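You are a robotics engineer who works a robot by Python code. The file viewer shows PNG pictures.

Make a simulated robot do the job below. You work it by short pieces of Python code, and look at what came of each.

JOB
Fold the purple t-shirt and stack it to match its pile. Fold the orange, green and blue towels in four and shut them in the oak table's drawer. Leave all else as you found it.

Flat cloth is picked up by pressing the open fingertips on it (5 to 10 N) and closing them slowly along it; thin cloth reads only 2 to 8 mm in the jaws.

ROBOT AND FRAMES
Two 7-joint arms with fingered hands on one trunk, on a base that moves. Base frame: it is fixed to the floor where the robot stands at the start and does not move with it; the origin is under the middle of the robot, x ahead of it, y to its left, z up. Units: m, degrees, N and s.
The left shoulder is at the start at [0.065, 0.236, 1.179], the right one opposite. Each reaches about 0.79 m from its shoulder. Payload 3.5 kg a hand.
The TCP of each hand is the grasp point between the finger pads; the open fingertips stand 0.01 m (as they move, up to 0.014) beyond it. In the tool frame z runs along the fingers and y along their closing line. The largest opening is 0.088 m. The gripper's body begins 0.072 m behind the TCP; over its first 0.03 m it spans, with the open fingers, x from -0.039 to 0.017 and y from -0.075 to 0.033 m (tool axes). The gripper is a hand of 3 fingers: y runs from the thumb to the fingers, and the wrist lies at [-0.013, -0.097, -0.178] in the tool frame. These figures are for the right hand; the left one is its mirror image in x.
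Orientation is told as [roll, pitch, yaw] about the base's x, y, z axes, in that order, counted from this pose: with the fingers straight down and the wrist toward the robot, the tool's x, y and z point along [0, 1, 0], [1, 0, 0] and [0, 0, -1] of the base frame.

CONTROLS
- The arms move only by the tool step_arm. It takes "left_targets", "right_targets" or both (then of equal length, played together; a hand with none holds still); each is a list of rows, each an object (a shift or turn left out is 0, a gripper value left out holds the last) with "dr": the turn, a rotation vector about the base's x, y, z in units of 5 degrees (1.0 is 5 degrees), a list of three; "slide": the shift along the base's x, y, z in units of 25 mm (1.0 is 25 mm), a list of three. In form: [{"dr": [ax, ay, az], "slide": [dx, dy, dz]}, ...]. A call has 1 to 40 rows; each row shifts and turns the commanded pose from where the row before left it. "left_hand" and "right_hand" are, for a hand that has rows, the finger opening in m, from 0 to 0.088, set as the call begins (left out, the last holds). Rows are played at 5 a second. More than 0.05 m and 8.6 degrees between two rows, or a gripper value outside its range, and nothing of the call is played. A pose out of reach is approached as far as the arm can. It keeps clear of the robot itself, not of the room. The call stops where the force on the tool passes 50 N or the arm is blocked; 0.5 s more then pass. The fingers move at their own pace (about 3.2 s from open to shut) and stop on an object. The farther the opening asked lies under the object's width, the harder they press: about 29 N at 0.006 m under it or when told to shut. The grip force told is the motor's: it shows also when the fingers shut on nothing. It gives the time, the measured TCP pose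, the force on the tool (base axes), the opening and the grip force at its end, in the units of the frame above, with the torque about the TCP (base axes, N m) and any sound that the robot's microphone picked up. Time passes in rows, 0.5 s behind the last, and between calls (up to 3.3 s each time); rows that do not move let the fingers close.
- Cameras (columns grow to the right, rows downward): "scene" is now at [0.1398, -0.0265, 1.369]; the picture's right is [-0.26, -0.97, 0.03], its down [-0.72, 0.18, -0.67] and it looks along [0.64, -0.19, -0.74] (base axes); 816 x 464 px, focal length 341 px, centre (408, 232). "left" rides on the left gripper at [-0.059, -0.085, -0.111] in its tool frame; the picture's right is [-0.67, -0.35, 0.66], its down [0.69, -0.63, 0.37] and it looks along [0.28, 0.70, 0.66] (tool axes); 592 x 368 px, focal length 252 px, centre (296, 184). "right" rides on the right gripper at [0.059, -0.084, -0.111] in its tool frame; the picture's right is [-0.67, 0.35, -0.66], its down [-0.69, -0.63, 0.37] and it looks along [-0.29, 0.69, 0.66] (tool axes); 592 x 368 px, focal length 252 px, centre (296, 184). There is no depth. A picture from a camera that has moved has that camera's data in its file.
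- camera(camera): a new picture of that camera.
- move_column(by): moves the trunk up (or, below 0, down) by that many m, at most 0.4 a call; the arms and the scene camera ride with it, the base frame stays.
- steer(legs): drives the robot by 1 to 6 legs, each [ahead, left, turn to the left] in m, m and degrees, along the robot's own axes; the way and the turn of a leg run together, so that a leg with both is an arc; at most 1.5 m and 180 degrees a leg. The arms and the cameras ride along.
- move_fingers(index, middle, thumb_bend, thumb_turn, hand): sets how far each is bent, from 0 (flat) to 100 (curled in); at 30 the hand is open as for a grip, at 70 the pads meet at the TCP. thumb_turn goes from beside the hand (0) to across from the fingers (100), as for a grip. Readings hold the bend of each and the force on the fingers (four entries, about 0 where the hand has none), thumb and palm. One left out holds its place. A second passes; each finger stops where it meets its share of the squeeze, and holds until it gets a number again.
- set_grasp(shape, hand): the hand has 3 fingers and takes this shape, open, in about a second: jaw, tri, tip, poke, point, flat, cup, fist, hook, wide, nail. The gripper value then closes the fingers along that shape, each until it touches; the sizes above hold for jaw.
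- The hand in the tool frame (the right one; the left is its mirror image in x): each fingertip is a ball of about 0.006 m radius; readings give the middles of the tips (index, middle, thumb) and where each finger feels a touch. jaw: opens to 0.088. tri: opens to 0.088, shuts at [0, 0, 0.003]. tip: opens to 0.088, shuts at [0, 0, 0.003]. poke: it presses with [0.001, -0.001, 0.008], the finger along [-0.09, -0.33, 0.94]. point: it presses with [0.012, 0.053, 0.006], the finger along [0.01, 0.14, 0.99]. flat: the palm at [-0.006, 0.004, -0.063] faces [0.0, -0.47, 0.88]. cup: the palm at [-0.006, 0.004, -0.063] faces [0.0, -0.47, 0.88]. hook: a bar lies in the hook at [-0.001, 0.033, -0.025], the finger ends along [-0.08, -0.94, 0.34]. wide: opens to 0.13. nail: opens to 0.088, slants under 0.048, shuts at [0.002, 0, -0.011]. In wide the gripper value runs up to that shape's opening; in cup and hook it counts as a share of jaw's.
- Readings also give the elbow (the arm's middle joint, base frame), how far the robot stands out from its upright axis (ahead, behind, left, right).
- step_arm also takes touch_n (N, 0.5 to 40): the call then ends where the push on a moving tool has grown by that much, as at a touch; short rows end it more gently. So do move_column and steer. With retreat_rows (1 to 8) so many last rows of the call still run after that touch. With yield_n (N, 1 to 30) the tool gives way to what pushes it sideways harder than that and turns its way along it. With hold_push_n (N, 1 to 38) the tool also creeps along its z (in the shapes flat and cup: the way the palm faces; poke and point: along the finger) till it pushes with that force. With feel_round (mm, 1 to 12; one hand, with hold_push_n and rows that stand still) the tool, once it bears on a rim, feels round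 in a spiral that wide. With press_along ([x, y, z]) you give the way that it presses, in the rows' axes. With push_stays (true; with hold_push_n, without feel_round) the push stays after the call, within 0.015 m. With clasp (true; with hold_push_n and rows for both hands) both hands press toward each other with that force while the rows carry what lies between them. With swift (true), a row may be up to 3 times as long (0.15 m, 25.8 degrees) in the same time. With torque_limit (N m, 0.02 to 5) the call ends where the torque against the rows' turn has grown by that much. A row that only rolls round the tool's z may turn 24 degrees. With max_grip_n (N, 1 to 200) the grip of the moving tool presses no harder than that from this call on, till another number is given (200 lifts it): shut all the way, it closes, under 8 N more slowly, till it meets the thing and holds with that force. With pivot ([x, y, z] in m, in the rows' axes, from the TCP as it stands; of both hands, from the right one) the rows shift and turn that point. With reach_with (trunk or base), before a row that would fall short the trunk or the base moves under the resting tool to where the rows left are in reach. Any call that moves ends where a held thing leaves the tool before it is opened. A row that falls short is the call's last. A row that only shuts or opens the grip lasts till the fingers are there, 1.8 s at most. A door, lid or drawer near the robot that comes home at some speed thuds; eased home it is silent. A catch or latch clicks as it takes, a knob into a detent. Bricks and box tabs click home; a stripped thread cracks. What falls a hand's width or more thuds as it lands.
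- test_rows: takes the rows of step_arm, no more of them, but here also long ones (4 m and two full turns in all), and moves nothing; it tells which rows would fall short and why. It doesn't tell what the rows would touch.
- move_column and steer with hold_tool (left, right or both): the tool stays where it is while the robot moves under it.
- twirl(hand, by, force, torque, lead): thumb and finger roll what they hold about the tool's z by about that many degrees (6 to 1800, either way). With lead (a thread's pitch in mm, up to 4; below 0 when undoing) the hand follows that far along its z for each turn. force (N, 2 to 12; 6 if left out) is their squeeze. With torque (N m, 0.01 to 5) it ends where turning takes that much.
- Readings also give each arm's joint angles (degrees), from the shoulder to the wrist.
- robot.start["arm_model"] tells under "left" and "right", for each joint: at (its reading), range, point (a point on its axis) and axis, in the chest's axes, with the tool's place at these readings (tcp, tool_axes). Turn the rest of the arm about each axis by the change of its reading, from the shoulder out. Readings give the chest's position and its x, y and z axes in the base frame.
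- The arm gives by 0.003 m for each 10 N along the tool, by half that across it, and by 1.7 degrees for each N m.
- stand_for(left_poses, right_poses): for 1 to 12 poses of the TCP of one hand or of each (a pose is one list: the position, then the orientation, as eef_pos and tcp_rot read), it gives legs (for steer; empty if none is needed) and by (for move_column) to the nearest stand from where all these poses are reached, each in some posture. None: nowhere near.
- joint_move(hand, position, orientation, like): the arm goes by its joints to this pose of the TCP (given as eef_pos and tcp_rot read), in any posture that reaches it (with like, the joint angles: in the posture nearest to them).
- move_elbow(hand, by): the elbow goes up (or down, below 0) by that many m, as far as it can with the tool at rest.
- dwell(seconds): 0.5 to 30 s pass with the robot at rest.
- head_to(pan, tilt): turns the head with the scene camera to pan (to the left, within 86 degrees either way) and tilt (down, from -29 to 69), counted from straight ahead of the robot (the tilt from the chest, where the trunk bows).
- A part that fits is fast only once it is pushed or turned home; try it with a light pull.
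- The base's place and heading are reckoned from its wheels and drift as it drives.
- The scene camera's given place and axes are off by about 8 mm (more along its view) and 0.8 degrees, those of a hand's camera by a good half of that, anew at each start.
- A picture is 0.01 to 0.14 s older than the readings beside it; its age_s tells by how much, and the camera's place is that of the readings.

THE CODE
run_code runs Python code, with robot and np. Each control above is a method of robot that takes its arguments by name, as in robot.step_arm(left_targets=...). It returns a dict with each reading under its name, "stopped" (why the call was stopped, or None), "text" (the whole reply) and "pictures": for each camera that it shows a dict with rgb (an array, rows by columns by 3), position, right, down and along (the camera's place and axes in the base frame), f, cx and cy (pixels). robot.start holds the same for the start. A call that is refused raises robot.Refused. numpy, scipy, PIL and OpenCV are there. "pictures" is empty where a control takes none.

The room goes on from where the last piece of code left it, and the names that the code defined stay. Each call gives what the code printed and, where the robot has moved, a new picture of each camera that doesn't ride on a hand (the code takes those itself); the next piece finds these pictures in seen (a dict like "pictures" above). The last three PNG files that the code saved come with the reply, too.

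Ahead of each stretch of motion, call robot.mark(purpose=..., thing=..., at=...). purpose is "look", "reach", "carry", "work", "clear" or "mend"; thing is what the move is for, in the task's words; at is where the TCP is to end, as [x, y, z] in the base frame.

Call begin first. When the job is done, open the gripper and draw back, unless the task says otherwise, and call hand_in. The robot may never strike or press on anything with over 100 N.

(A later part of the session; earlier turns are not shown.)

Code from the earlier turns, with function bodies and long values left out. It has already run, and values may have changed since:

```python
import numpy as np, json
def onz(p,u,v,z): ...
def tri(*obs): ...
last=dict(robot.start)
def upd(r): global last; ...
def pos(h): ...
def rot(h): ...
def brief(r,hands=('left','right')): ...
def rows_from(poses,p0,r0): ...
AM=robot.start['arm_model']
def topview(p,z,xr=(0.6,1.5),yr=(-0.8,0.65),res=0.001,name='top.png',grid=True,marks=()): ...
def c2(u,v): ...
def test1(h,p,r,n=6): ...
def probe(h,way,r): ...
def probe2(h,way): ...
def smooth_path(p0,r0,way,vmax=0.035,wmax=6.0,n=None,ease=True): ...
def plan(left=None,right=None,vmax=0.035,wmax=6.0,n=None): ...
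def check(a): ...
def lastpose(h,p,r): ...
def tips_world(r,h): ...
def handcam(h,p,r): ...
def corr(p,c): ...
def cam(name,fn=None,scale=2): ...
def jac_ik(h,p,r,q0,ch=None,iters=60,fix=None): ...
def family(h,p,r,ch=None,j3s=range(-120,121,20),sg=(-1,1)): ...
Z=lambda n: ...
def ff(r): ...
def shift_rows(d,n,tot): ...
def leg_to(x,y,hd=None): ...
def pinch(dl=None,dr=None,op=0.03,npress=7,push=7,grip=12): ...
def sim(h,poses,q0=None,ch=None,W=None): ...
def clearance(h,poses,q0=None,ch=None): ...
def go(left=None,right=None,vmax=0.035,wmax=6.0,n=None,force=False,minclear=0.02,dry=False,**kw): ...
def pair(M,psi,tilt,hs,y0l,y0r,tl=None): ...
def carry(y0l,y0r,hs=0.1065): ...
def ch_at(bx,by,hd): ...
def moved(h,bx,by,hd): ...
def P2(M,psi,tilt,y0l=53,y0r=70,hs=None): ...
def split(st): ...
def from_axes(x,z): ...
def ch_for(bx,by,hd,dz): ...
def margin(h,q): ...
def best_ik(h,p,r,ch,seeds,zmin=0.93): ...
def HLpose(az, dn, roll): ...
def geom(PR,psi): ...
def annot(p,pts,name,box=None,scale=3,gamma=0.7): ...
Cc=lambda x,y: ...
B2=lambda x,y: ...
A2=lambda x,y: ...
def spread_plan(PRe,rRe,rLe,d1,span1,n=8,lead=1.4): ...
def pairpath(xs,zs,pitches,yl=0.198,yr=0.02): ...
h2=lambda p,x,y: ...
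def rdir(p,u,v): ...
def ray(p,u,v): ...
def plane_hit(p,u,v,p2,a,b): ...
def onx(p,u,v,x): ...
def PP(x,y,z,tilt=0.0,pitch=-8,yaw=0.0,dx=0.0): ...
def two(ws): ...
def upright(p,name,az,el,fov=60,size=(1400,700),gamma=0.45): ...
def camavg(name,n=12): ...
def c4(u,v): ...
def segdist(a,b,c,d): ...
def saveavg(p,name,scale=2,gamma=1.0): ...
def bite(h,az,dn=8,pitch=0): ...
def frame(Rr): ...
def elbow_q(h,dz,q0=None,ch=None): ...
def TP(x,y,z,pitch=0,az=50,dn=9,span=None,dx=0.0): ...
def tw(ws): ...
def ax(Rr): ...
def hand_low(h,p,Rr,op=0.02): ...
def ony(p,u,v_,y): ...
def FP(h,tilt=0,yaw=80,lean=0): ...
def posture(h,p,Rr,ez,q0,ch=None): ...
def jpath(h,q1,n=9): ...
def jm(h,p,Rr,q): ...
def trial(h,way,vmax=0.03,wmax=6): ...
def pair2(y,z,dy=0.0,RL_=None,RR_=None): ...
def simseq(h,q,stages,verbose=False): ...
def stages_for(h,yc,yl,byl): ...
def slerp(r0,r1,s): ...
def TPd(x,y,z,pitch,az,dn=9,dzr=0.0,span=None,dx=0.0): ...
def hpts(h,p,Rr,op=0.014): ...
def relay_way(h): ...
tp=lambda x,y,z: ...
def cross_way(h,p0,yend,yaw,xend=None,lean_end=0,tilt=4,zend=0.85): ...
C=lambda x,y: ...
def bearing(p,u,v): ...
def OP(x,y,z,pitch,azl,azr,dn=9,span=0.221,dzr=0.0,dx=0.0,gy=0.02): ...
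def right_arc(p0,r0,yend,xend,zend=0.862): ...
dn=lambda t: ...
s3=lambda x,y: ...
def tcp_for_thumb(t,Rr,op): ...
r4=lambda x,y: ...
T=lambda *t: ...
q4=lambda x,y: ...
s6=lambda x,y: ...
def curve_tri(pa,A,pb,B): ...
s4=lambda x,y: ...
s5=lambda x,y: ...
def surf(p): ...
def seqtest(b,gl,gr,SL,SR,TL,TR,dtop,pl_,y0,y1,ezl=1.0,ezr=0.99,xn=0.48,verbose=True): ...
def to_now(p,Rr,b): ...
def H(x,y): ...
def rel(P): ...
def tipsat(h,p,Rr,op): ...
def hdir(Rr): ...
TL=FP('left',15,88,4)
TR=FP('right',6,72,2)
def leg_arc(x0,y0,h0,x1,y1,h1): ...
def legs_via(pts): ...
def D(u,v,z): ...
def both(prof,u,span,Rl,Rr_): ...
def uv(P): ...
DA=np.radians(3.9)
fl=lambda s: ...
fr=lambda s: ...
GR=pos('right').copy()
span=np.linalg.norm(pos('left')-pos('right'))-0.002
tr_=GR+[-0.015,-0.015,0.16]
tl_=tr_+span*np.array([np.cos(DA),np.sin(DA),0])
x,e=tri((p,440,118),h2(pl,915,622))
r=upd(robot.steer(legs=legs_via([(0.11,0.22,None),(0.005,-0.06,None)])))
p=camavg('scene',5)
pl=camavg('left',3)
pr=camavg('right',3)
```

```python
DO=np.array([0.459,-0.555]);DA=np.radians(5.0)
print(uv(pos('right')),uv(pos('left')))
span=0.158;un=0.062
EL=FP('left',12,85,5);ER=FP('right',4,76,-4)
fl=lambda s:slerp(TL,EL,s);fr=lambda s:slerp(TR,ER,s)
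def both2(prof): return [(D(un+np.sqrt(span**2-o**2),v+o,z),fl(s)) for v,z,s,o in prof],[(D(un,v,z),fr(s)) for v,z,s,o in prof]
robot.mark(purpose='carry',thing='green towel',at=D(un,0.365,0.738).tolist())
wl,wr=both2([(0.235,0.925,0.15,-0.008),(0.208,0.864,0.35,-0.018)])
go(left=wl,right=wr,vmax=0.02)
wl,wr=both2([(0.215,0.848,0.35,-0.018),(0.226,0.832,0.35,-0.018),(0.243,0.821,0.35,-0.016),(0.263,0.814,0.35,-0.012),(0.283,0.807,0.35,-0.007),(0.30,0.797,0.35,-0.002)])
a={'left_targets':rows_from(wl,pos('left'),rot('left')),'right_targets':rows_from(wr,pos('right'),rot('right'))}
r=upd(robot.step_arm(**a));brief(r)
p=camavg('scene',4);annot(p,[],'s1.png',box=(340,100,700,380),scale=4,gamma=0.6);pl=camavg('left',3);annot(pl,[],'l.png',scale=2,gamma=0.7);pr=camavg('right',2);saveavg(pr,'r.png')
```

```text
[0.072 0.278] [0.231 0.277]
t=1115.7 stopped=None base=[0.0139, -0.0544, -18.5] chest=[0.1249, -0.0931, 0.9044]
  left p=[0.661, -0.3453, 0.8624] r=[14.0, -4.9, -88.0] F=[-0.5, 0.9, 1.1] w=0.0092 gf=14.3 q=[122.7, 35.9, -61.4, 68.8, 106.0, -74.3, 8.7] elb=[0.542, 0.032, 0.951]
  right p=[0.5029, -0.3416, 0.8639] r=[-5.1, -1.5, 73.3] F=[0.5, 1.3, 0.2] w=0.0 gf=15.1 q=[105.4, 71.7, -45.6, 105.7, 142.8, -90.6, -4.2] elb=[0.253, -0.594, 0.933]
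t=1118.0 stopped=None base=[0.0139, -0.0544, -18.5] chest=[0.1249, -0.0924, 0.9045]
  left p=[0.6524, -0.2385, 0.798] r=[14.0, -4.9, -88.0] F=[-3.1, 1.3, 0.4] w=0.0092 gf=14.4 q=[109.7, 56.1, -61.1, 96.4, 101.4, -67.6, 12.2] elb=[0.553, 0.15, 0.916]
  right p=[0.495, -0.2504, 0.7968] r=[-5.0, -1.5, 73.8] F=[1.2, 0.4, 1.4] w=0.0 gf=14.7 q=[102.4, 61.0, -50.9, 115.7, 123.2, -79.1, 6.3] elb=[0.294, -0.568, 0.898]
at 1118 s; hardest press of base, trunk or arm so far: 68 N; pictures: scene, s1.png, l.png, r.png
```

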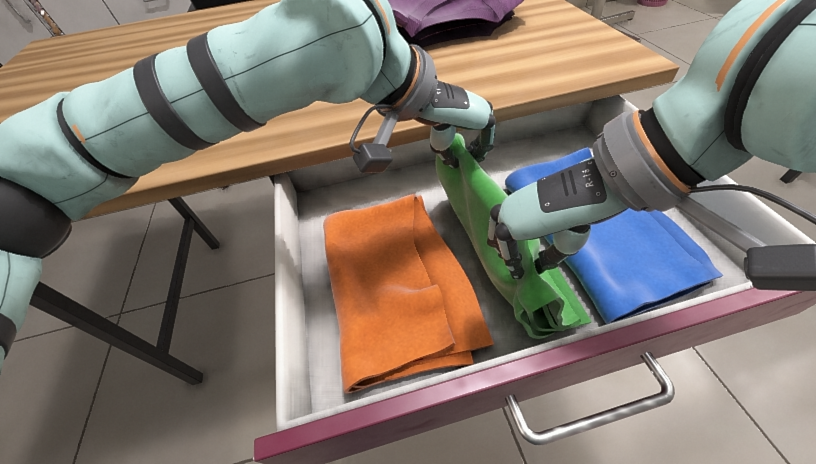

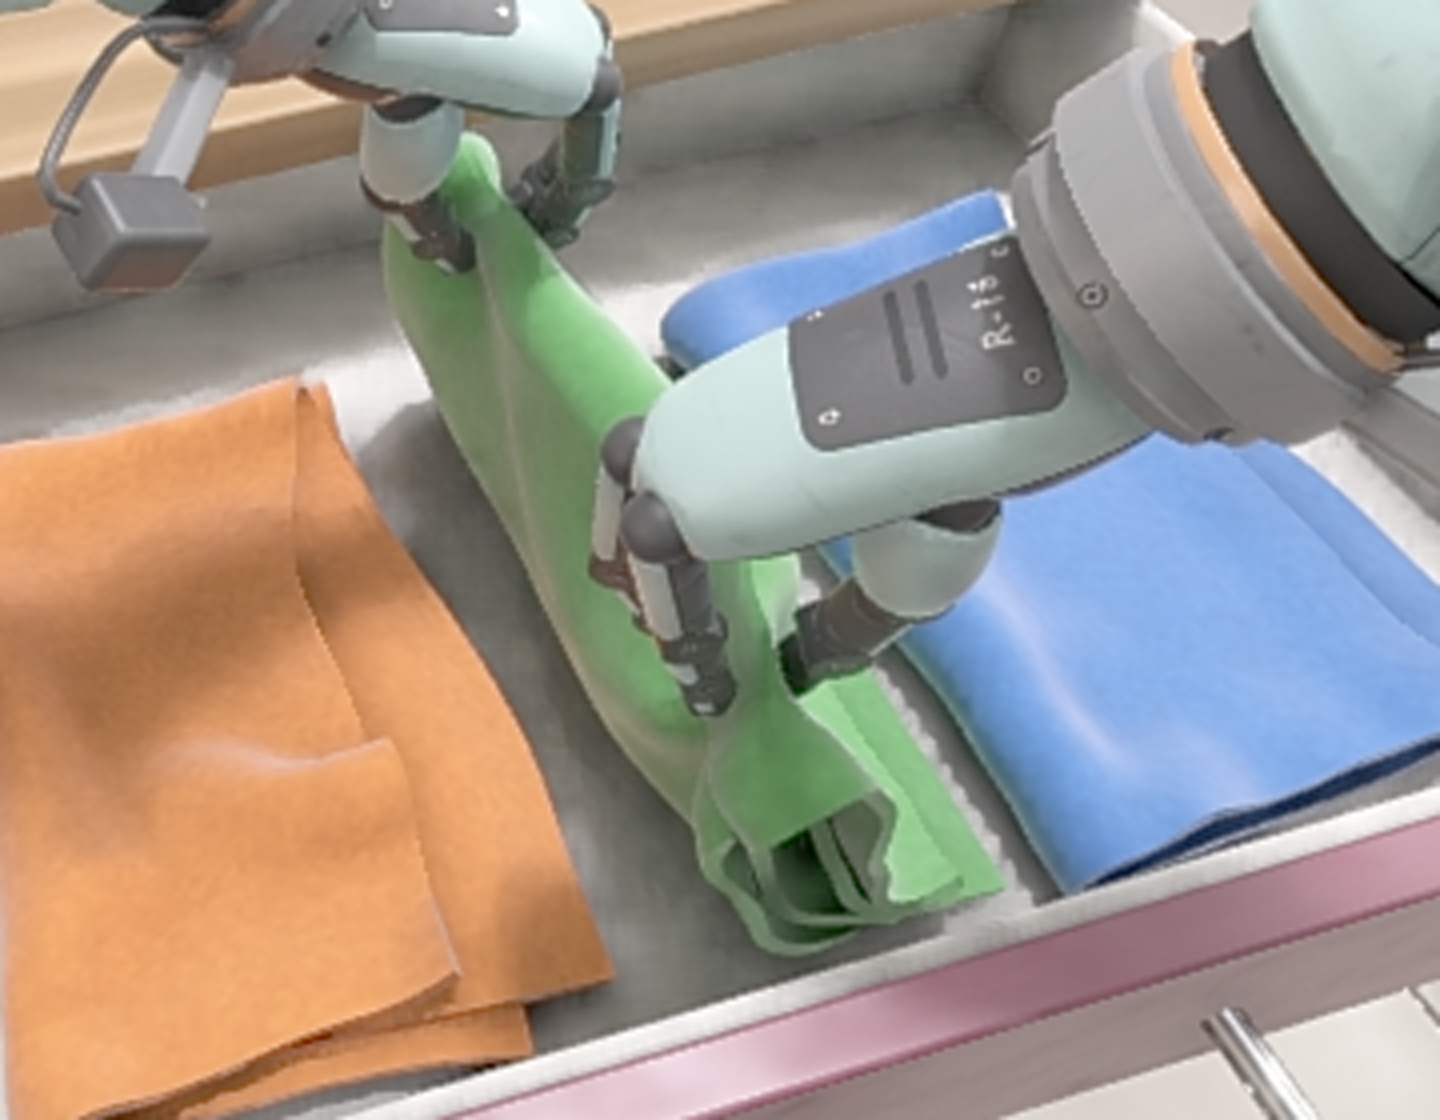

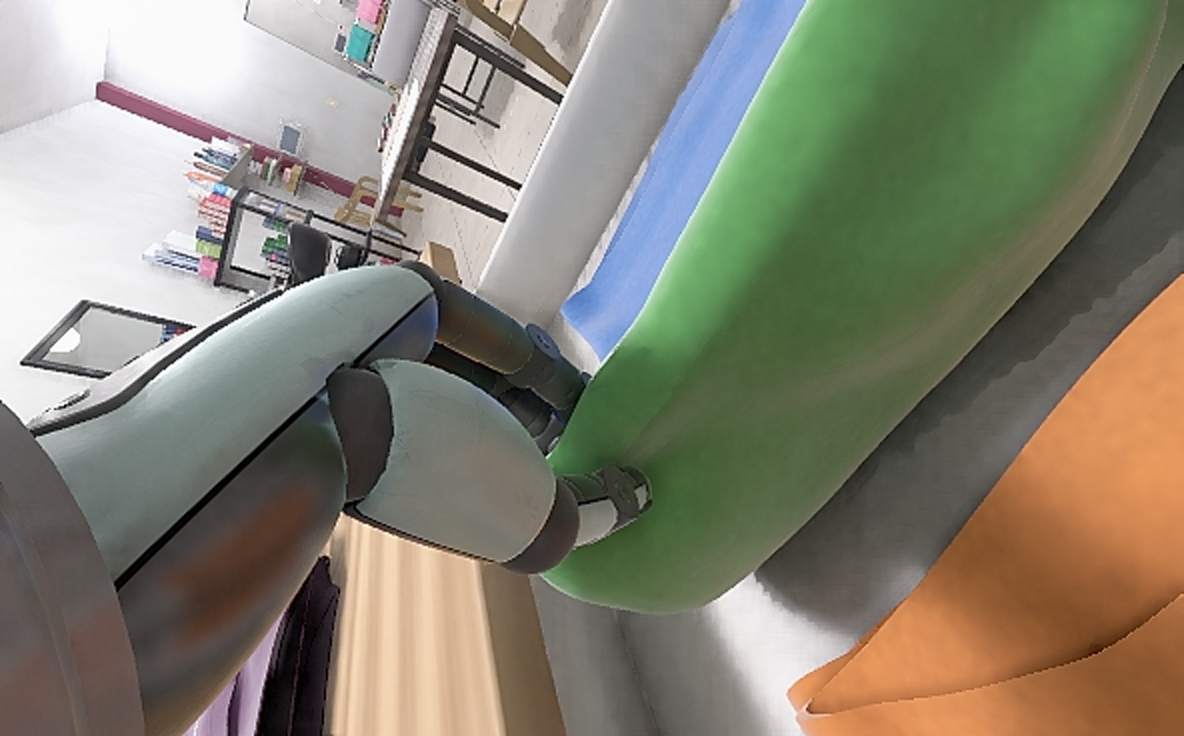

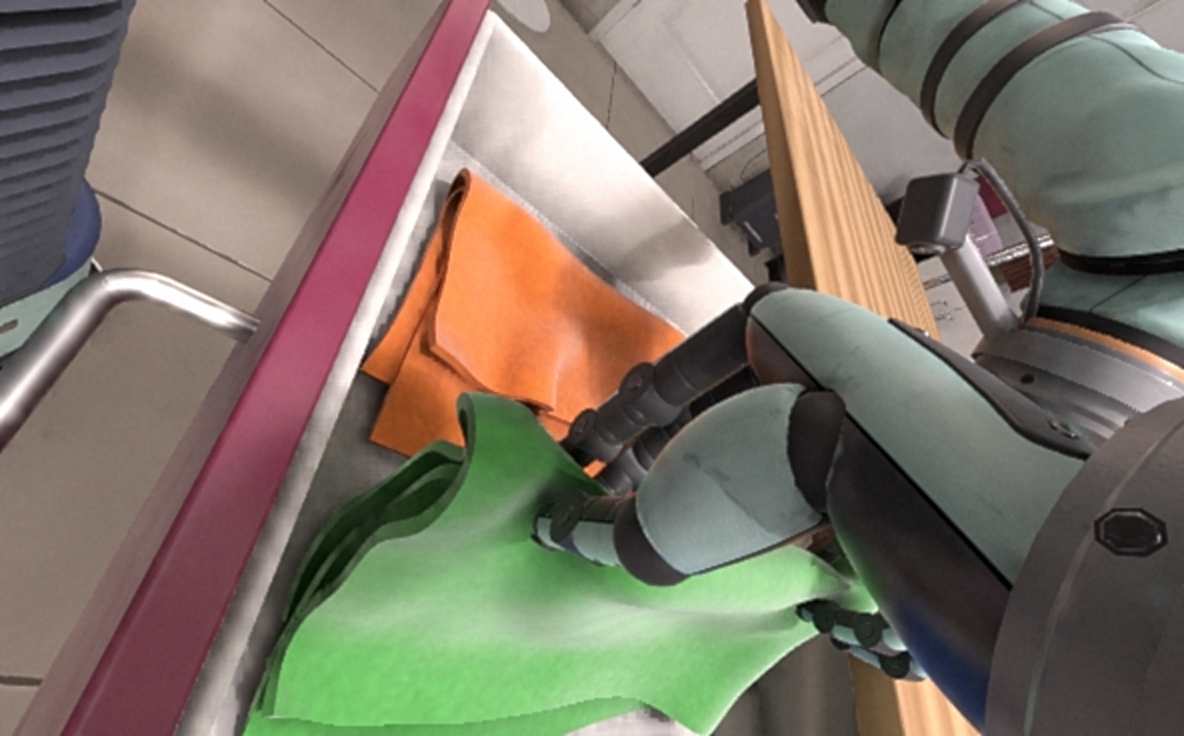

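```python
print(uv(onz(p,590,322,0.692)))
wl,wr=both2([(0.328,0.768,0.7,0),(0.358,0.735,1.0,0)])
go(left=wl,right=wr,vmax=0.012,dry=True)
go(left=wl,right=wr,vmax=0.012)
p=camavg('scene',4);annot(p,[],'s1.png',box=(320,120,680,400),scale=4,gamma=0.6);pl=camavg('left',3);annot(pl,[],'l.png',scale=2,gamma=0.7);pr=camavg('right',2);saveavg(pr,'r.png')
```

```text
[0.028 0.213]
clear left 0.074 (9, np.float64(0.8)) end q [ 98.  65. -60. 106.  96. -59.  10.] elbow [0.543 0.211 0.881] maxerr 0.0002
clear right 0.036 (9, np.float64(0.0)) end q [102.  50. -59. 115. 111. -78.  13.] elbow [ 0.337 -0.528  0.869] maxerr 0.0001
rows 10 ok True
t=1120.4 stopped=None base=[0.0139, -0.0544, -18.5] chest=[0.1249, -0.0919, 0.9046]
  left p=[0.6468, -0.1787, 0.736] r=[12.1, -6.2, -86.5] F=[-1.6, -1.0, -0.5] w=0.0092 gf=14.4 q=[97.3, 65.8, -59.3, 106.7, 96.1, -58.9, 9.5] elb=[0.537, 0.214, 0.884]
  right p=[0.4895, -0.1928, 0.7358] r=[-3.9, 2.9, 75.8] F=[1.0, 0.5, 3.2] w=0.0 gf=14.9 q=[102.5, 49.7, -59.2, 115.4, 111.2, -78.1, 13.4] elb=[0.334, -0.528, 0.872]
at 1121 s; hardest press of base, trunk or arm so far: 68 N; pictures: scene, s1.png, l.png, r.png
```

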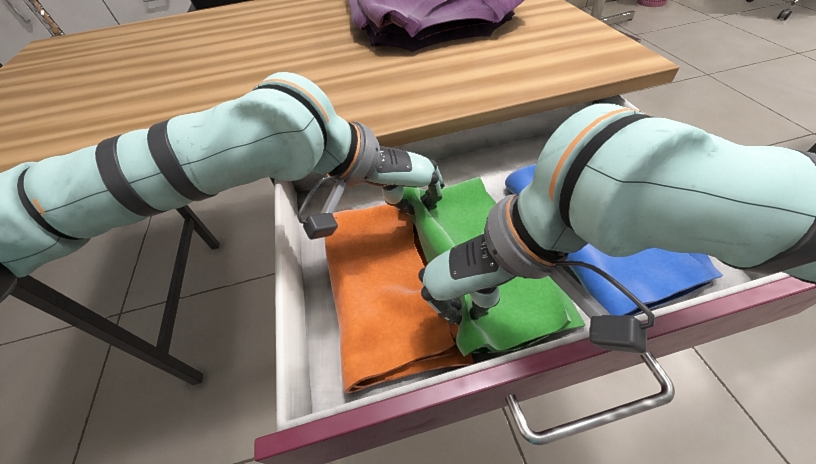

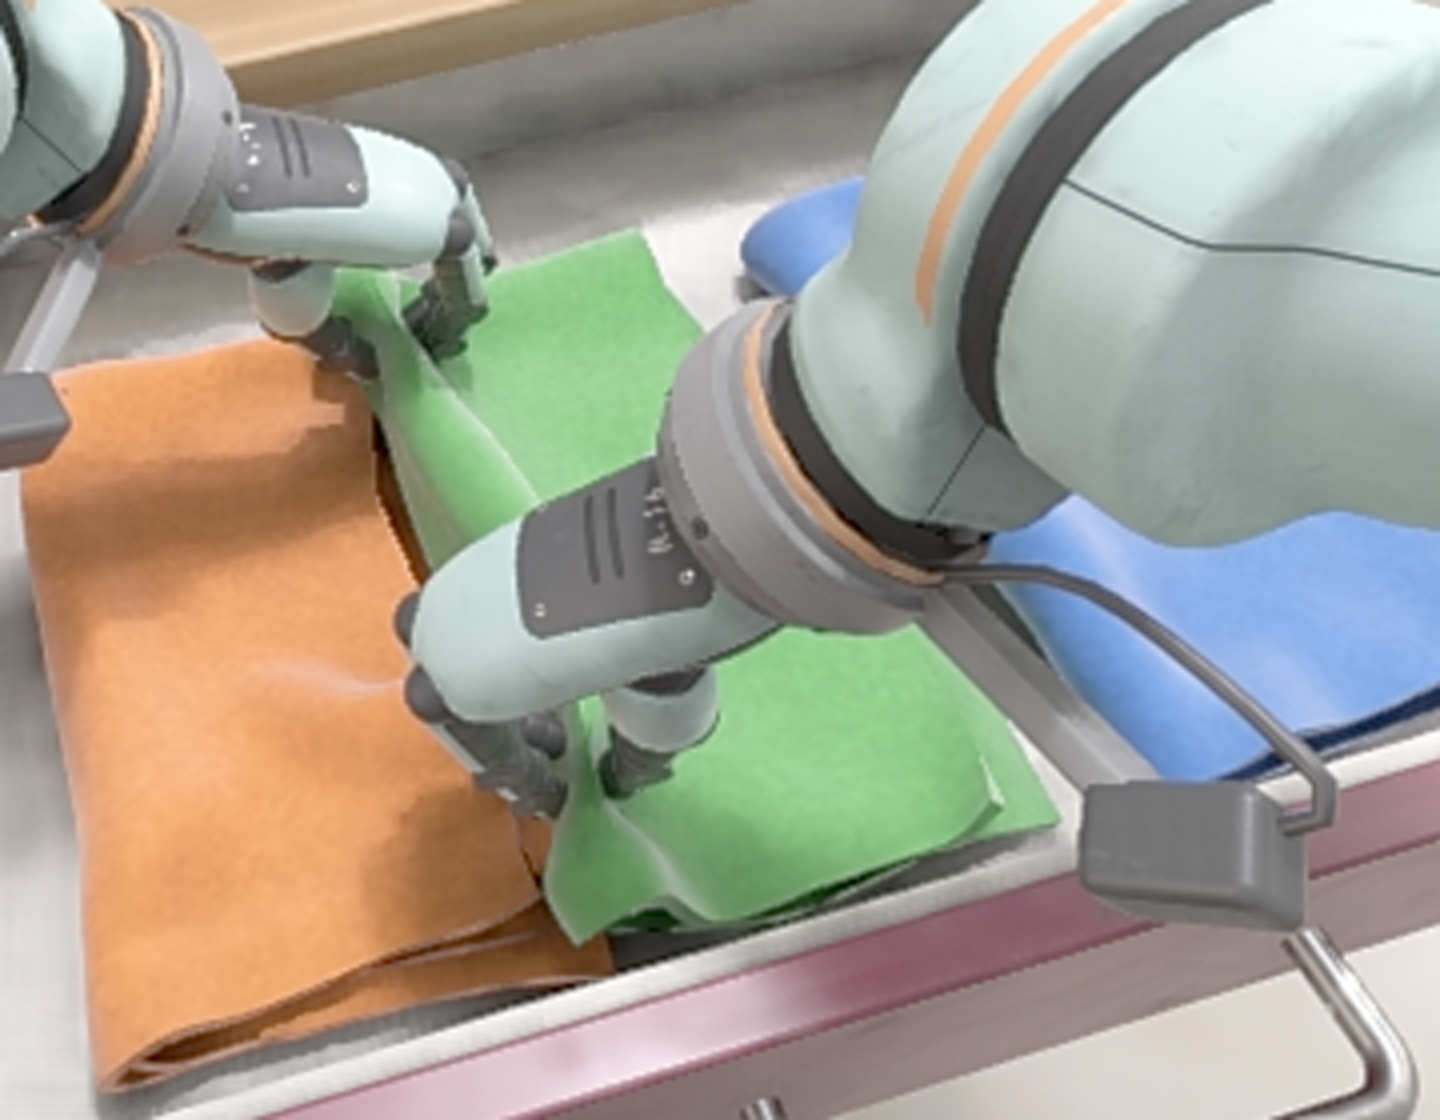

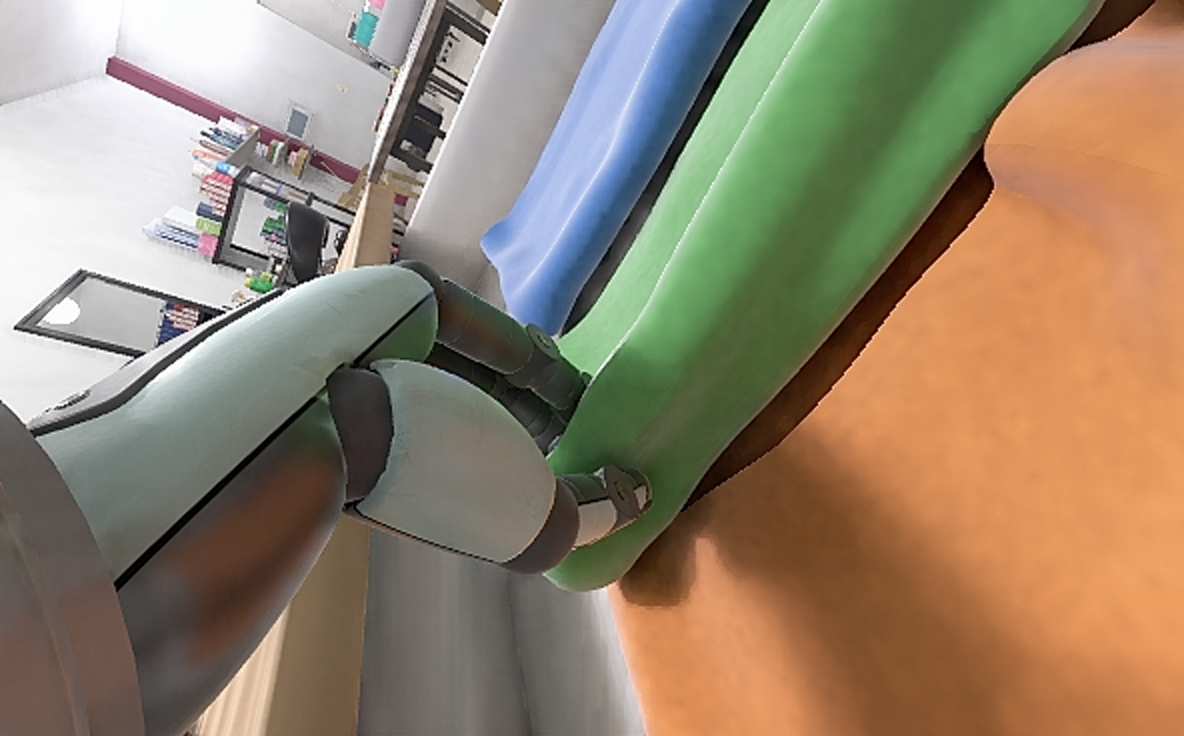

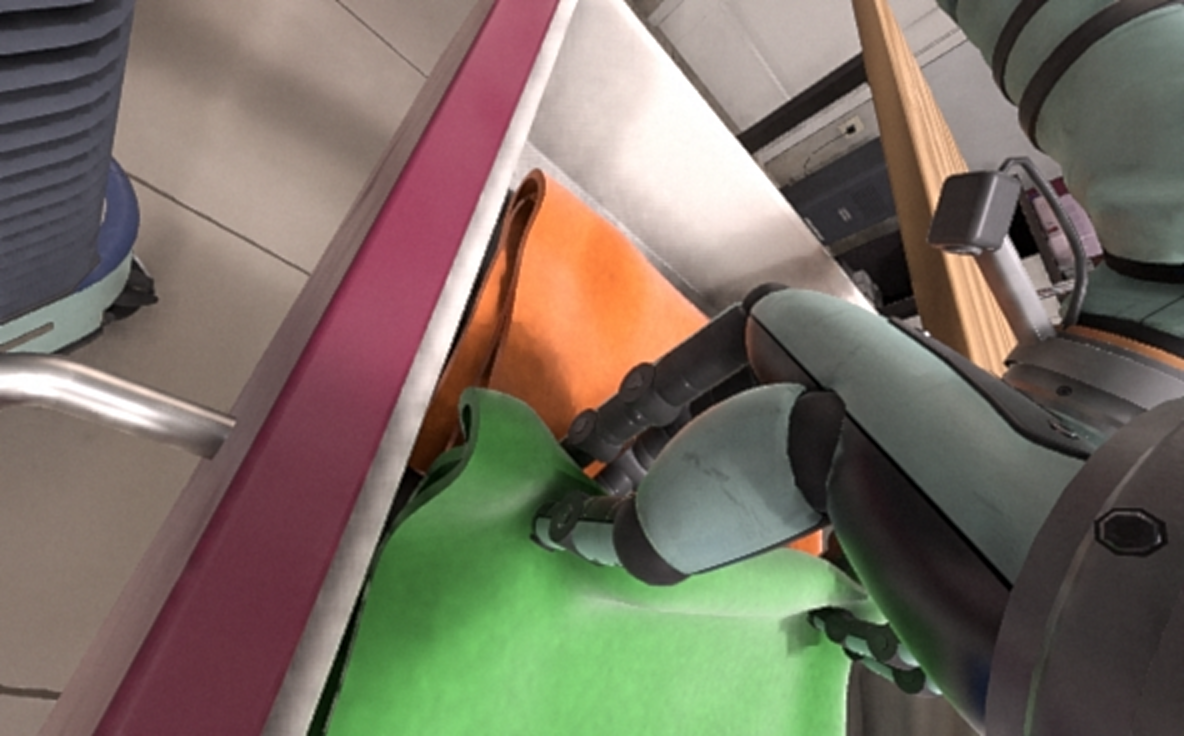

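```python
robot.mark(purpose='clear',thing='green towel',at=(pos('right')+[0,0.012,0.09]).tolist())
a={}
for h,d in(('left',-hdir(EL)),('right',hdir(ER))):
    a[h+'_targets']=shift_rows(d*0.013,7,7)+shift_rows(np.array([0,0,0.09]),5,5)
r=upd(robot.step_arm(**a,left_hand=0.042,right_hand=0.042));brief(r)
p=camavg('scene',4);annot(p,[],'s1.png',box=(320,120,680,400),scale=4,gamma=0.6);pl=camavg('left',3);annot(pl,[],'l.png',scale=2,gamma=0.7);pr=camavg('right',2);saveavg(pr,'r.png')
```

```text
t=1123.5 stopped=None base=[0.0139, -0.0544, -18.5] chest=[0.1249, -0.0918, 0.9045]
  left p=[0.6466, -0.1659, 0.8255] r=[12.0, -6.2, -86.5] F=[-0.7, 0.3, -0.2] w=0.0425 gf=0.0 q=[106.7, 69.5, -56.1, 105.5, 110.2, -68.6, 10.5] elb=[0.535, 0.218, 0.928]
  right p=[0.4932, -0.1798, 0.8256] r=[-3.9, 3.5, 75.8] F=[-0.7, -0.2, 0.3] w=0.0422 gf=0.2 q=[115.5, 49.2, -57.2, 110.3, 124.6, -84.5, 17.5] elb=[0.347, -0.511, 0.934]
at 1123 s; hardest press of base, trunk or arm so far: 68 N; pictures: scene, s1.png, l.png, r.png
```

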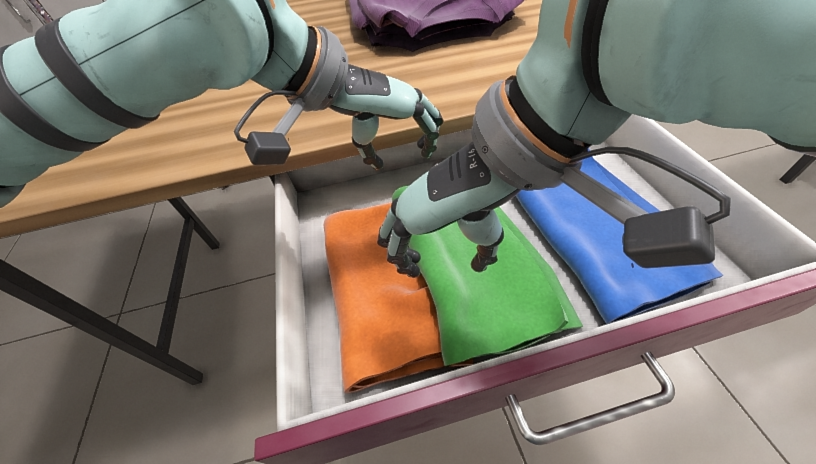

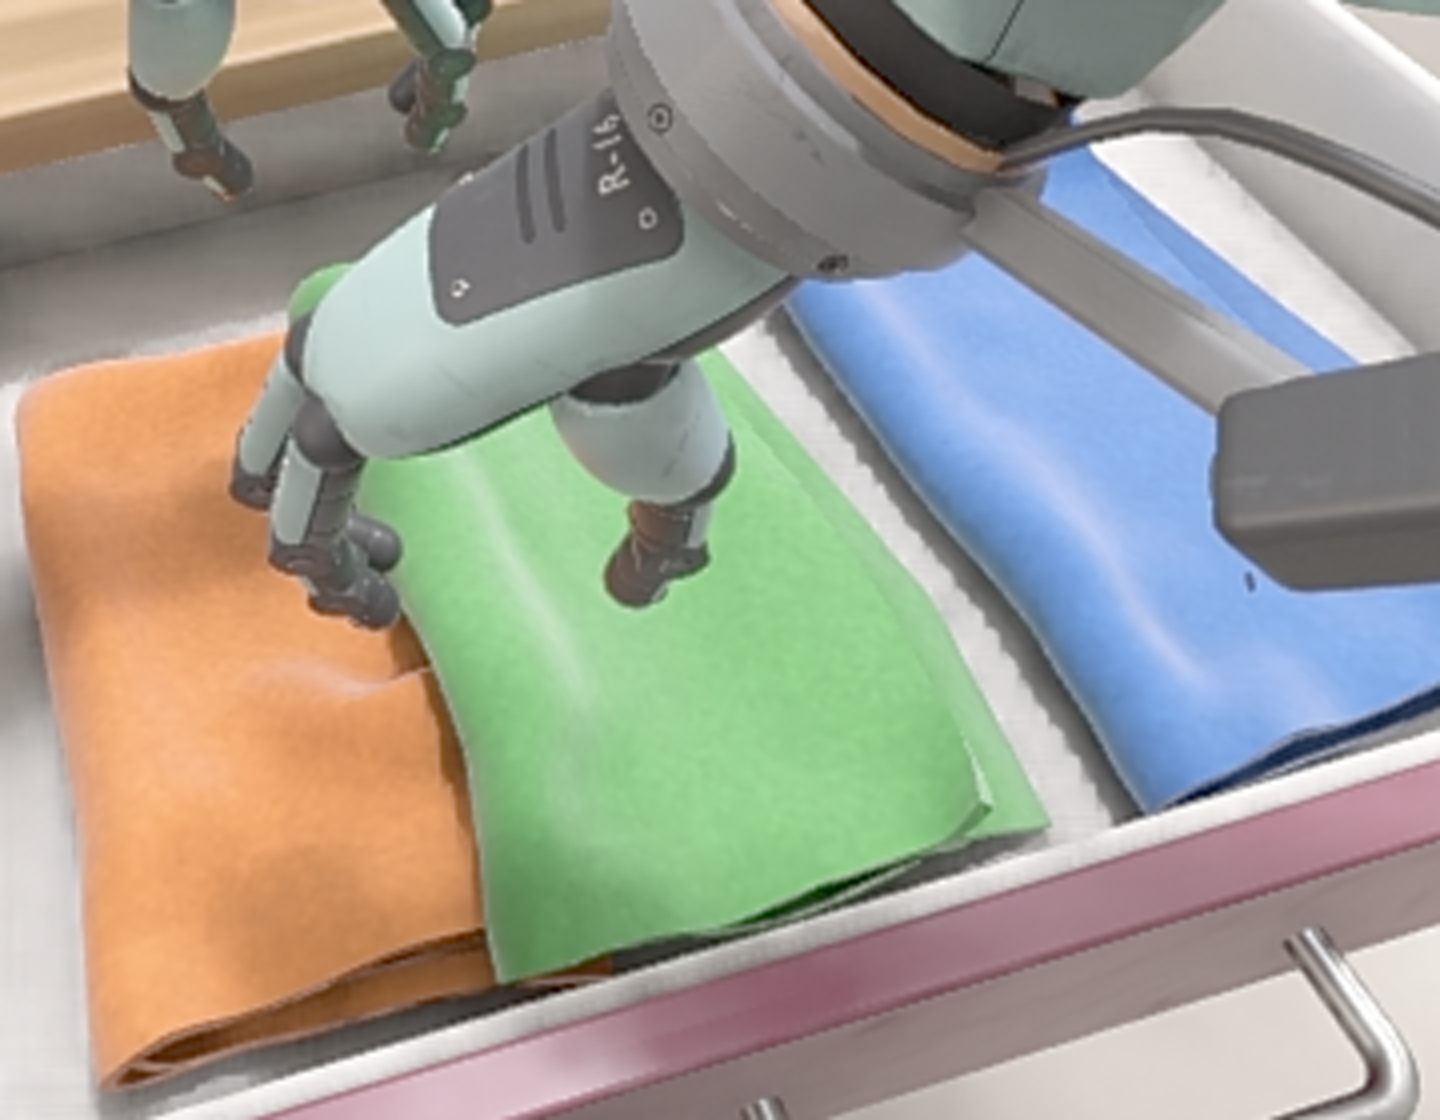

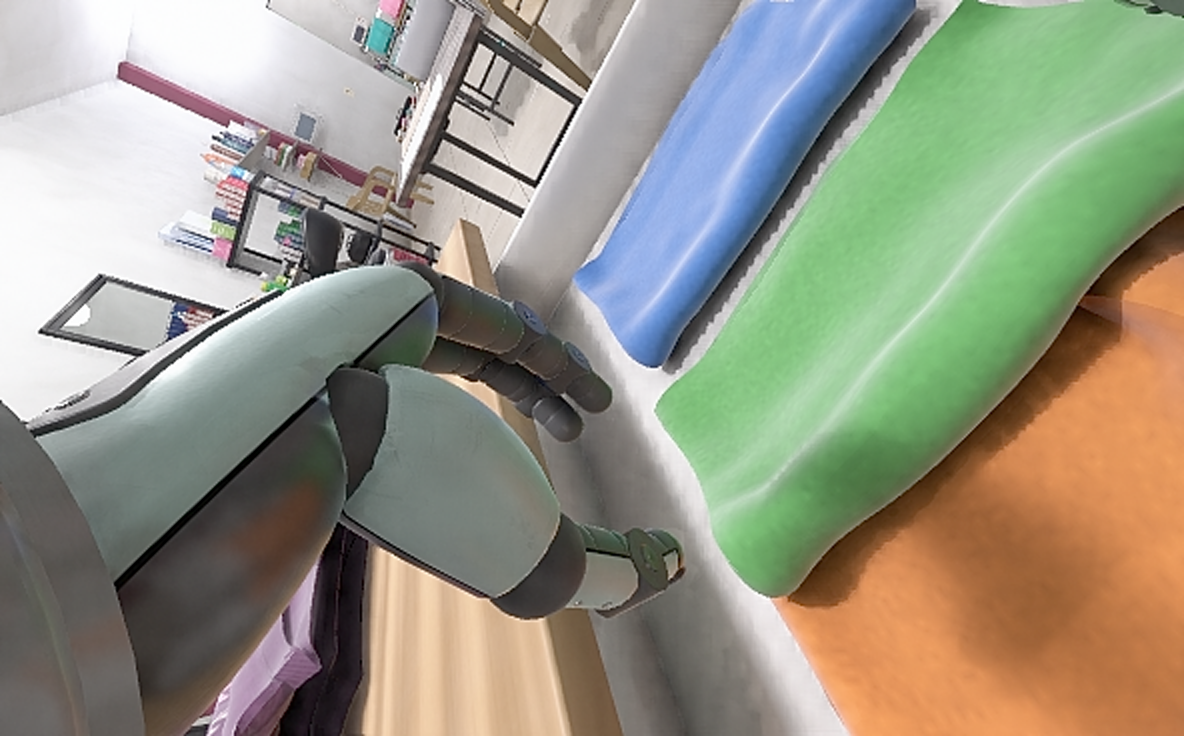

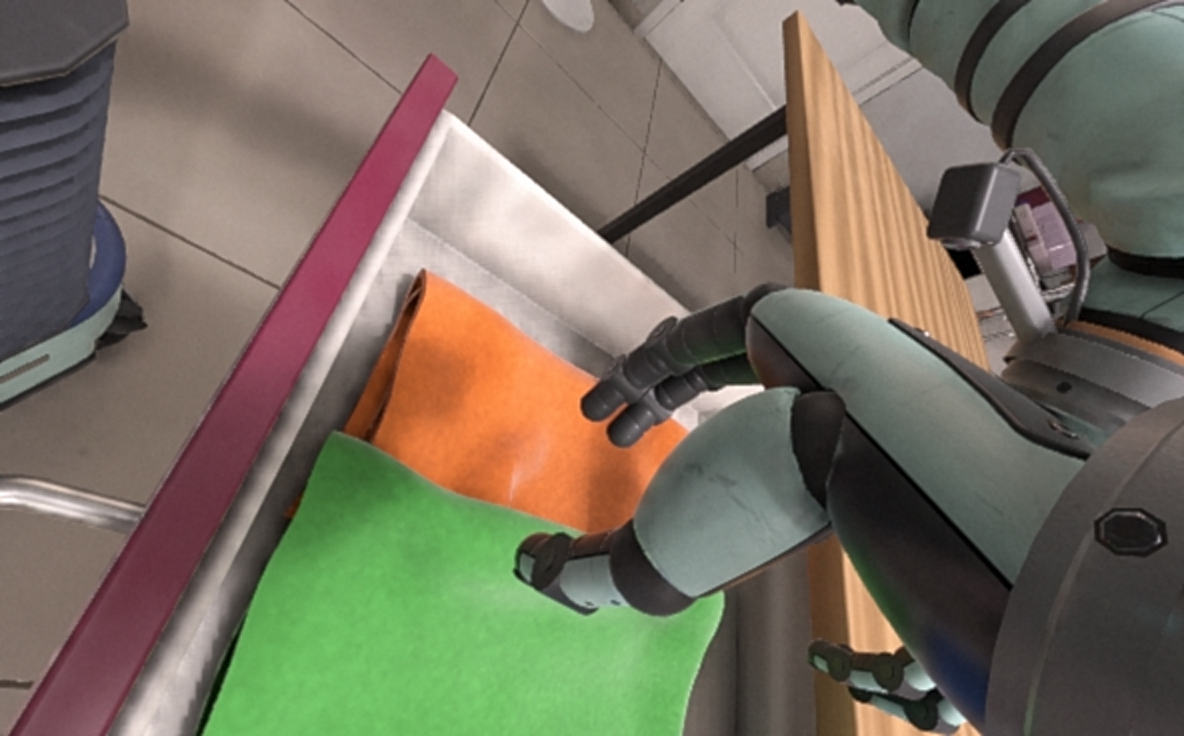

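```python
print('green near spine',tri((p,445,365),(pr,167,216.5)))
print('green ridge',tri((p,466,296),h2(pl,1085,140)), tri((p,398,188),h2(pl,722,520)))
print('bar',[uv(onz(p,*x,0.718)) for x in [(535,438),(668,398)]],'face',[uv(onz(p,*x,0.771)) for x in [(254,461),(600,356),(810,290)]])
lo,hi=np.array(AM['right']['range']).T;res=[]
for v in (0.05,0.09,0.14,0.39,0.44):
  for yw in (35,55,75):
    for t0 in (18,28):
      for t1 in (42,):
        R_0=FP('right',t0,yw,0);R_1=FP('right',t1,yw+5,0)
        st=[(None,pos('right'),rot('right'),[(D(-0.02,(v+0.37)/2,0.84),slerp(rot('right'),R_0,0.5)),(D(-0.062,v,0.785),R_0),(D(-0.052,v,0.712),R_0)]),(None,D(-0.052,v,0.712),R_0,[(D(0.305,v,0.712),R_1)])]
        o=simseq('right',np.array(last['right_joint angles']),st)
        res.append((min(x[1] for x in o),v,yw,t0,t1,[float(x[0]) for x in o],float(max(x[2] for x in o)),o[0][3],o[0][4],o[1][3],o[1][4]))
res.sort(key=lambda x:-x[0])
for x in res[:12]: print(x)
```

```text
green near spine (array([ 0.4437, -0.1685,  0.7229]), [0.0, 0.0])
green ridge (array([ 0.505 , -0.2041,  0.7335]), [0.0031, 0.0031]) (array([ 0.6515, -0.1585,  0.7745]), [0.0018, 0.0018])
bar [array([-0.06 ,  0.331]), array([-0.062,  0.205])] face [array([-0.024,  0.55 ]), array([-0.025,  0.267]), array([-0.024,  0.063])]
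(9, 0.05, 35, 18, 42, [0.1, -0.023], 0.0001, array([ 86., 120., -80., 130., 148., -15., -65.]), array([ 0.029, -0.605,  0.997]), array([ 88.,  51., -49.,  59., 128., -28., -72.]), array([ 0.303, -0.547,  0.814]))
(8, 0.14, 75, 18, 42, [0.054, -0.015], 0.0002, array([ 60., 108., -41., 132., 139., -41., -63.]), array([ 0.076, -0.623,  0.965]), array([ 93.,  42., -44.,  56., 119., -59., -82.]), array([ 0.343, -0.507,  0.82 ]))
(5, 0.09, 35, 18, 42, [0.1, -0.024], 0.0001, array([ 71., 120., -64., 137., 119.,  -8., -36.]), array([ 0.038, -0.603,  1.006]), array([ 85.,  50., -45.,  67., 106., -26., -53.]), array([ 0.301, -0.543,  0.799]))
(4, 0.09, 55, 18, 42, [0.1, -0.01], 0.0002, array([ 73., 116., -63., 130., 150., -27., -72.]), array([ 0.049, -0.611,  0.993]), array([ 92.,  49., -50.,  57., 129., -42., -81.]), array([ 0.321, -0.534,  0.823]))
(4, 0.14, 55, 18, 42, [0.1, -0.027], 0.0001, array([ 66., 114., -53., 138., 124., -20., -45.]), array([ 0.059, -0.615,  0.987]), array([ 89.,  46., -46.,  66., 111., -39., -66.]), array([ 0.321, -0.527,  0.806]))
(2, 0.14, 75, 28, 42, [0.1, -0.001], 0.0002, array([ 65., 114., -53., 136., 146., -25., -87.]), array([ 0.06 , -0.615,  0.986]), array([ 96.,  44., -51.,  56., 125., -56., -84.]), array([ 0.342, -0.512,  0.832]))
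(1, 0.09, 35, 28, 42, [0.1, -0.023], 0.0001, array([ 115.,  122., -113.,  139.,  137.,   -0.,  -73.]), array([ 0.011, -0.606,  0.974]), array([ 96.,  56., -69.,  68., 137., -13., -74.]), array([ 0.307, -0.554,  0.848]))
(0, 0.05, 35, 28, 42, [0.099, -0.023], 0.0047, array([ 123.,  124., -121.,  131.,  164.,  -11.,  -96.]), array([ 0.001, -0.604,  0.965]), array([ 97.,  56., -71.,  60., 159., -21., -93.]), array([ 0.308, -0.554,  0.852]))
(0, 0.05, 55, 18, 42, [0.099, -0.004], 0.0002, array([ 82., 116., -73., 123., 160., -34., -81.]), array([ 0.046, -0.611,  0.99 ]), array([ 96.,  50., -59.,  47., 148., -46., -93.]), array([ 0.328, -0.533,  0.843]))
(0, 0.05, 55, 28, 42, [0.099, -0.004], 0.0016, array([ 119.,  120., -114.,  125.,  164.,  -28., -100.]), array([ 0.021, -0.61 ,  0.972]), array([ 100.,   52.,  -71.,   47.,  161.,  -43., -100.]), array([ 0.329, -0.535,  0.86 ]))
(0, 0.05, 75, 18, 42, [0.054, 0.018], 0.0002, array([ 93., 111., -80., 117., 159., -53., -85.]), array([ 0.066, -0.62 ,  0.976]), array([ 105.,   43.,  -68.,   28.,  159.,  -68., -106.]), array([ 0.362, -0.495,  0.867]))
(0, 0.05, 75, 28, 42, [0.099, 0.018], 0.0002, array([ 107.,  115.,  -98.,  120.,  164.,  -43., -103.]), array([ 0.045, -0.615,  0.978]), array([ 106.,   43.,  -73.,   28.,  164.,  -67., -108.]), array([ 0.362, -0.496,  0.871]))
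at 1123 s; hardest press of base, trunk or arm so far: 68 N; pictures: none, as the robot has not moved
```

```python
def isgreen(pic,P):
    D_=P-pic['position'];zz=D_@pic['along'];u=pic['cx']+pic['f']*(D_@pic['right'])/zz;v=pic['cy']+pic['f']*(D_@pic['down'])/zz
    im=np.asarray(pic['rgb']).astype(float);h,w=im.shape[:2];ins=(u>=0)&(u<w)&(v>=0)&(v<h)&(zz>0)
    c=im[np.clip(v.astype(int),0,h-1),np.clip(u.astype(int),0,w-1)]
    g=(c[:,1]>1.25*c[:,0])&(c[:,1]>1.25*c[:,2])
    return g,ins,c
U,V,Zz=np.meshgrid(np.arange(0.19,0.29,0.003),np.arange(0.33,0.41,0.003),np.arange(0.70,0.79,0.002),indexing='ij')
P=np.stack([DO[0]+U*np.cos(DA)-V*np.sin(DA),DO[1]+U*np.sin(DA)+V*np.cos(DA),Zz],-1).reshape(-1,3)
gl_,_,_=isgreen(pl,P);gr_,_,_=isgreen(pr,P)
ok=(gl_&gr_).reshape(U.shape)
for i in range(0,U.shape[0],3):
    if ok[i].any(): print(round(U[i,0,0],3),Zz[i][ok[i]].max().round(3),end=' | ')
print()
res=[]
for v in (0.13,0.15):
  for yw in (50,60,70):
    for t0 in (6,12):
      for t1,yw1 in ((40,70),(40,50)):
        R_0=FP('right',t0,yw,0);R_1=FP('right',t1,yw1,0)
        st=[(None,pos('right'),rot('right'),[(D(-0.0,(v+0.37)/2,0.84),slerp(rot('right'),R_0,0.5)),(D(-0.06,v,0.80),R_0),(D(-0.055,v,0.715),R_0)]),(None,D(-0.055,v,0.715),R_0,[(D(0.305,v,0.712),R_1)])]
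        o=simseq('right',np.array(last['right_joint angles']),st)
        res.append((min(x[1] for x in o),v,yw,t0,t1,yw1,[float(x[0]) for x in o],float(max(x[2] for x in o)),o[0][3],o[0][4],o[1][3],o[1][4]))
res.sort(key=lambda x:-x[0])
for x in res[:8]: print(x)
```

```text
0.19 0.79 | 0.199 0.784 | 0.208 0.778 | 0.217 0.772 | 0.226 0.766 | 0.235 0.76 | 0.244 0.754 | 0.253 0.744 | 0.262 0.732 | 0.271 0.718 | 0.28 0.788 | 
(14, 0.13, 60, 6, 40, 70, [0.065, -0.02], 0.0002, array([ 68., 107., -47., 130., 135., -46., -37.]), array([ 0.08 , -0.624,  0.964]), array([ 91.,  43., -43.,  58., 117., -54., -74.]), array([ 0.335, -0.514,  0.813]))
(14, 0.13, 60, 6, 40, 50, [0.065, -0.019], 0.0002, array([ 68., 107., -47., 130., 135., -46., -37.]), array([ 0.08 , -0.624,  0.964]), array([ 87.,  47., -45.,  68., 103., -34., -53.]), array([ 0.314, -0.531,  0.801]))
(13, 0.15, 70, 6, 40, 70, [0.067, -0.027], 0.0002, array([ 67., 101., -41., 129., 136., -55., -38.]), array([ 0.097, -0.63 ,  0.941]), array([ 90.,  42., -41.,  61., 112., -53., -70.]), array([ 0.335, -0.51 ,  0.806]))
(13, 0.15, 70, 6, 40, 50, [0.067, -0.024], 0.0002, array([ 67., 101., -41., 129., 136., -55., -38.]), array([ 0.097, -0.63 ,  0.941]), array([ 86.,  45., -44.,  71.,  96., -34., -46.]), array([ 0.316, -0.527,  0.795]))
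(11, 0.13, 60, 12, 40, 70, [0.1, -0.017], 0.0003, array([ 66., 111., -48., 133., 135., -36., -47.]), array([ 0.067, -0.619,  0.979]), array([ 92.,  44., -44.,  58., 118., -53., -75.]), array([ 0.335, -0.515,  0.816]))
(11, 0.13, 60, 12, 40, 50, [0.1, -0.017], 0.0003, array([ 66., 111., -48., 133., 135., -36., -47.]), array([ 0.067, -0.619,  0.979]), array([ 87.,  47., -47.,  68., 104., -34., -53.]), array([ 0.314, -0.533,  0.804]))
(11, 0.15, 60, 6, 40, 70, [0.065, -0.024], 0.0003, array([ 69., 105., -46., 133., 129., -46., -30.]), array([ 0.086, -0.626,  0.957]), array([ 91.,  42., -43.,  61., 113., -52., -70.]), array([ 0.335, -0.511,  0.809]))
(11, 0.15, 60, 6, 40, 50, [0.065, -0.021], 0.0003, array([ 69., 105., -46., 133., 129., -46., -30.]), array([ 0.086, -0.626,  0.957]), array([ 87.,  46., -46.,  71.,  97., -33., -46.]), array([ 0.316, -0.528,  0.799]))
at 1123 s; hardest press of base, trunk or arm so far: 68 N; pictures: none, as the robot has not moved
```

```python
vP=0.14;R_0=FP('right',8,62,0);R_1=FP('right',45,62,0)
def handcloud(p_,Rr,op=0.012):
    M=ax(Rr);pts=[]
    for z,(y0,y1),(x0,x1) in [(0.006,(-0.016,0.016),(-0.015,0.011)),(-0.015,(-0.03,0.03),(-0.02,0.014)),(-0.03,(-0.042,0.04),(-0.022,0.016)),(-0.045,(-0.052,0.04),(-0.024,0.018)),(-0.06,(-0.057,0.038),(-0.024,0.02)),(-0.072,(-0.075,0.033),(-0.039,0.02)),(-0.087,(-0.075,0.033),(-0.039,0.02)),(-0.102,(-0.075,0.033),(-0.039,0.02))]:
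        pts+=[[x,y,z] for x in(x0,x1) for y in(y0,y1)]
    return np.array(pts)@M.T+p_
for Rr,u in((R_0,-0.07),(R_1,0.30),(FP('right',50,62,0),0.30)):
    c=handcloud(D(u,vP,0.708),Rr);U_=np.array([uv(x)[0] for x in c])
    print(u,'max u below .772',U_[c[:,2]<0.772].max(),'at z',c[c[:,2]<0.772][U_[c[:,2]<0.772].argmax(),2].round(3),' in .765-.805',U_[(c[:,2]>0.765)&(c[:,2]<0.805)].max(),'min z',c[:,2].min().round(3))
wr=[(D(-0.01,0.25,0.84),slerp(rot('right'),R_0,0.5)),(D(-0.072,vP+0.005,0.80),R_0),(D(-0.07,vP,0.715),R_0)]
wl=[(np.array([0.58,-0.06,0.89]),FP('left',10,82,3)),(np.array([0.50,0.05,0.93]),FP('left',8,80,0))]
go(left=wl,right=wr,vmax=0.025,dry=True)
```

```text
-0.07 max u below .772 -0.034 at z 0.743  in .765-.805 -0.03 min z 0.7
0.3 max u below .772 0.319 at z 0.718  in .765-.805 0.299 min z 0.692
0.3 max u below .772 0.318 at z 0.72  in .765-.805 0.293 min z 0.691
clear left 0.16 (0, np.float64(0.8)) end q [113. 121. -46. 131. 156. -81.   6.] elbow [0.342 0.383 1.003] maxerr 0.0003
clear right 0.1 (0, np.float64(0.0)) end q [ 68. 111. -48. 134. 136. -41. -43.] elbow [ 0.068 -0.619  0.979] maxerr 0.0001
rows 18 ok True
at 1123 s; hardest press of base, trunk or arm so far: 68 N; pictures: scene
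```

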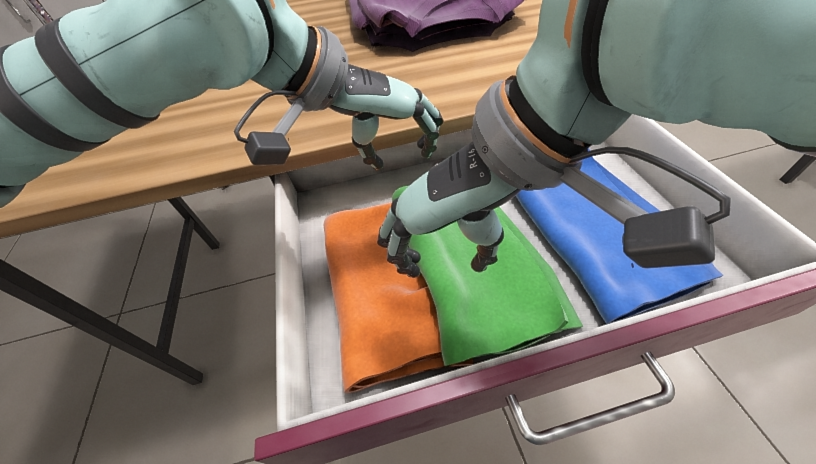

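```python
R_1=FP('right',50,62,0)
wl=[(np.array([0.61,-0.06,0.885]),FP('left',11,83,3)),(np.array([0.56,0.08,0.92]),FP('left',10,80,0))]
robot.mark(purpose='reach',thing='drawer',at=wr[-1][0].tolist())
go(left=wl,right=wr,vmax=0.025,right_hand=0.013)
p=camavg('scene',5);saveavg(p,'s0.png');pr=camavg('right',2);saveavg(pr,'r.png')
topview(p,0.705,(0.40,0.78),(-0.6,0.02),0.0006,'t0.png')
```

```text
t=1127.5 stopped=None base=[0.0139, -0.0544, -18.5] chest=[0.123, -0.0917, 0.9052]
  left p=[0.5597, 0.0794, 0.9203] r=[10.1, -1.5, -80.0] F=[-1.1, -0.6, 0.3] w=0.0425 gf=0.0 q=[105.9, 121.7, -48.9, 121.4, 154.8, -78.7, -8.6] elb=[0.337, 0.381, 1.007]
  right p=[0.3765, -0.4216, 0.7147] r=[-7.1, -3.9, 62.3] F=[-0.6, -0.8, 2.2] w=0.0126 gf=0.0 q=[65.4, 111.0, -45.4, 134.4, 135.8, -41.1, -42.5] elb=[0.063, -0.62, 0.978]
at 1128 s; hardest press of base, trunk or arm so far: 68 N; pictures: scene, s0.png, r.png, t0.png
```

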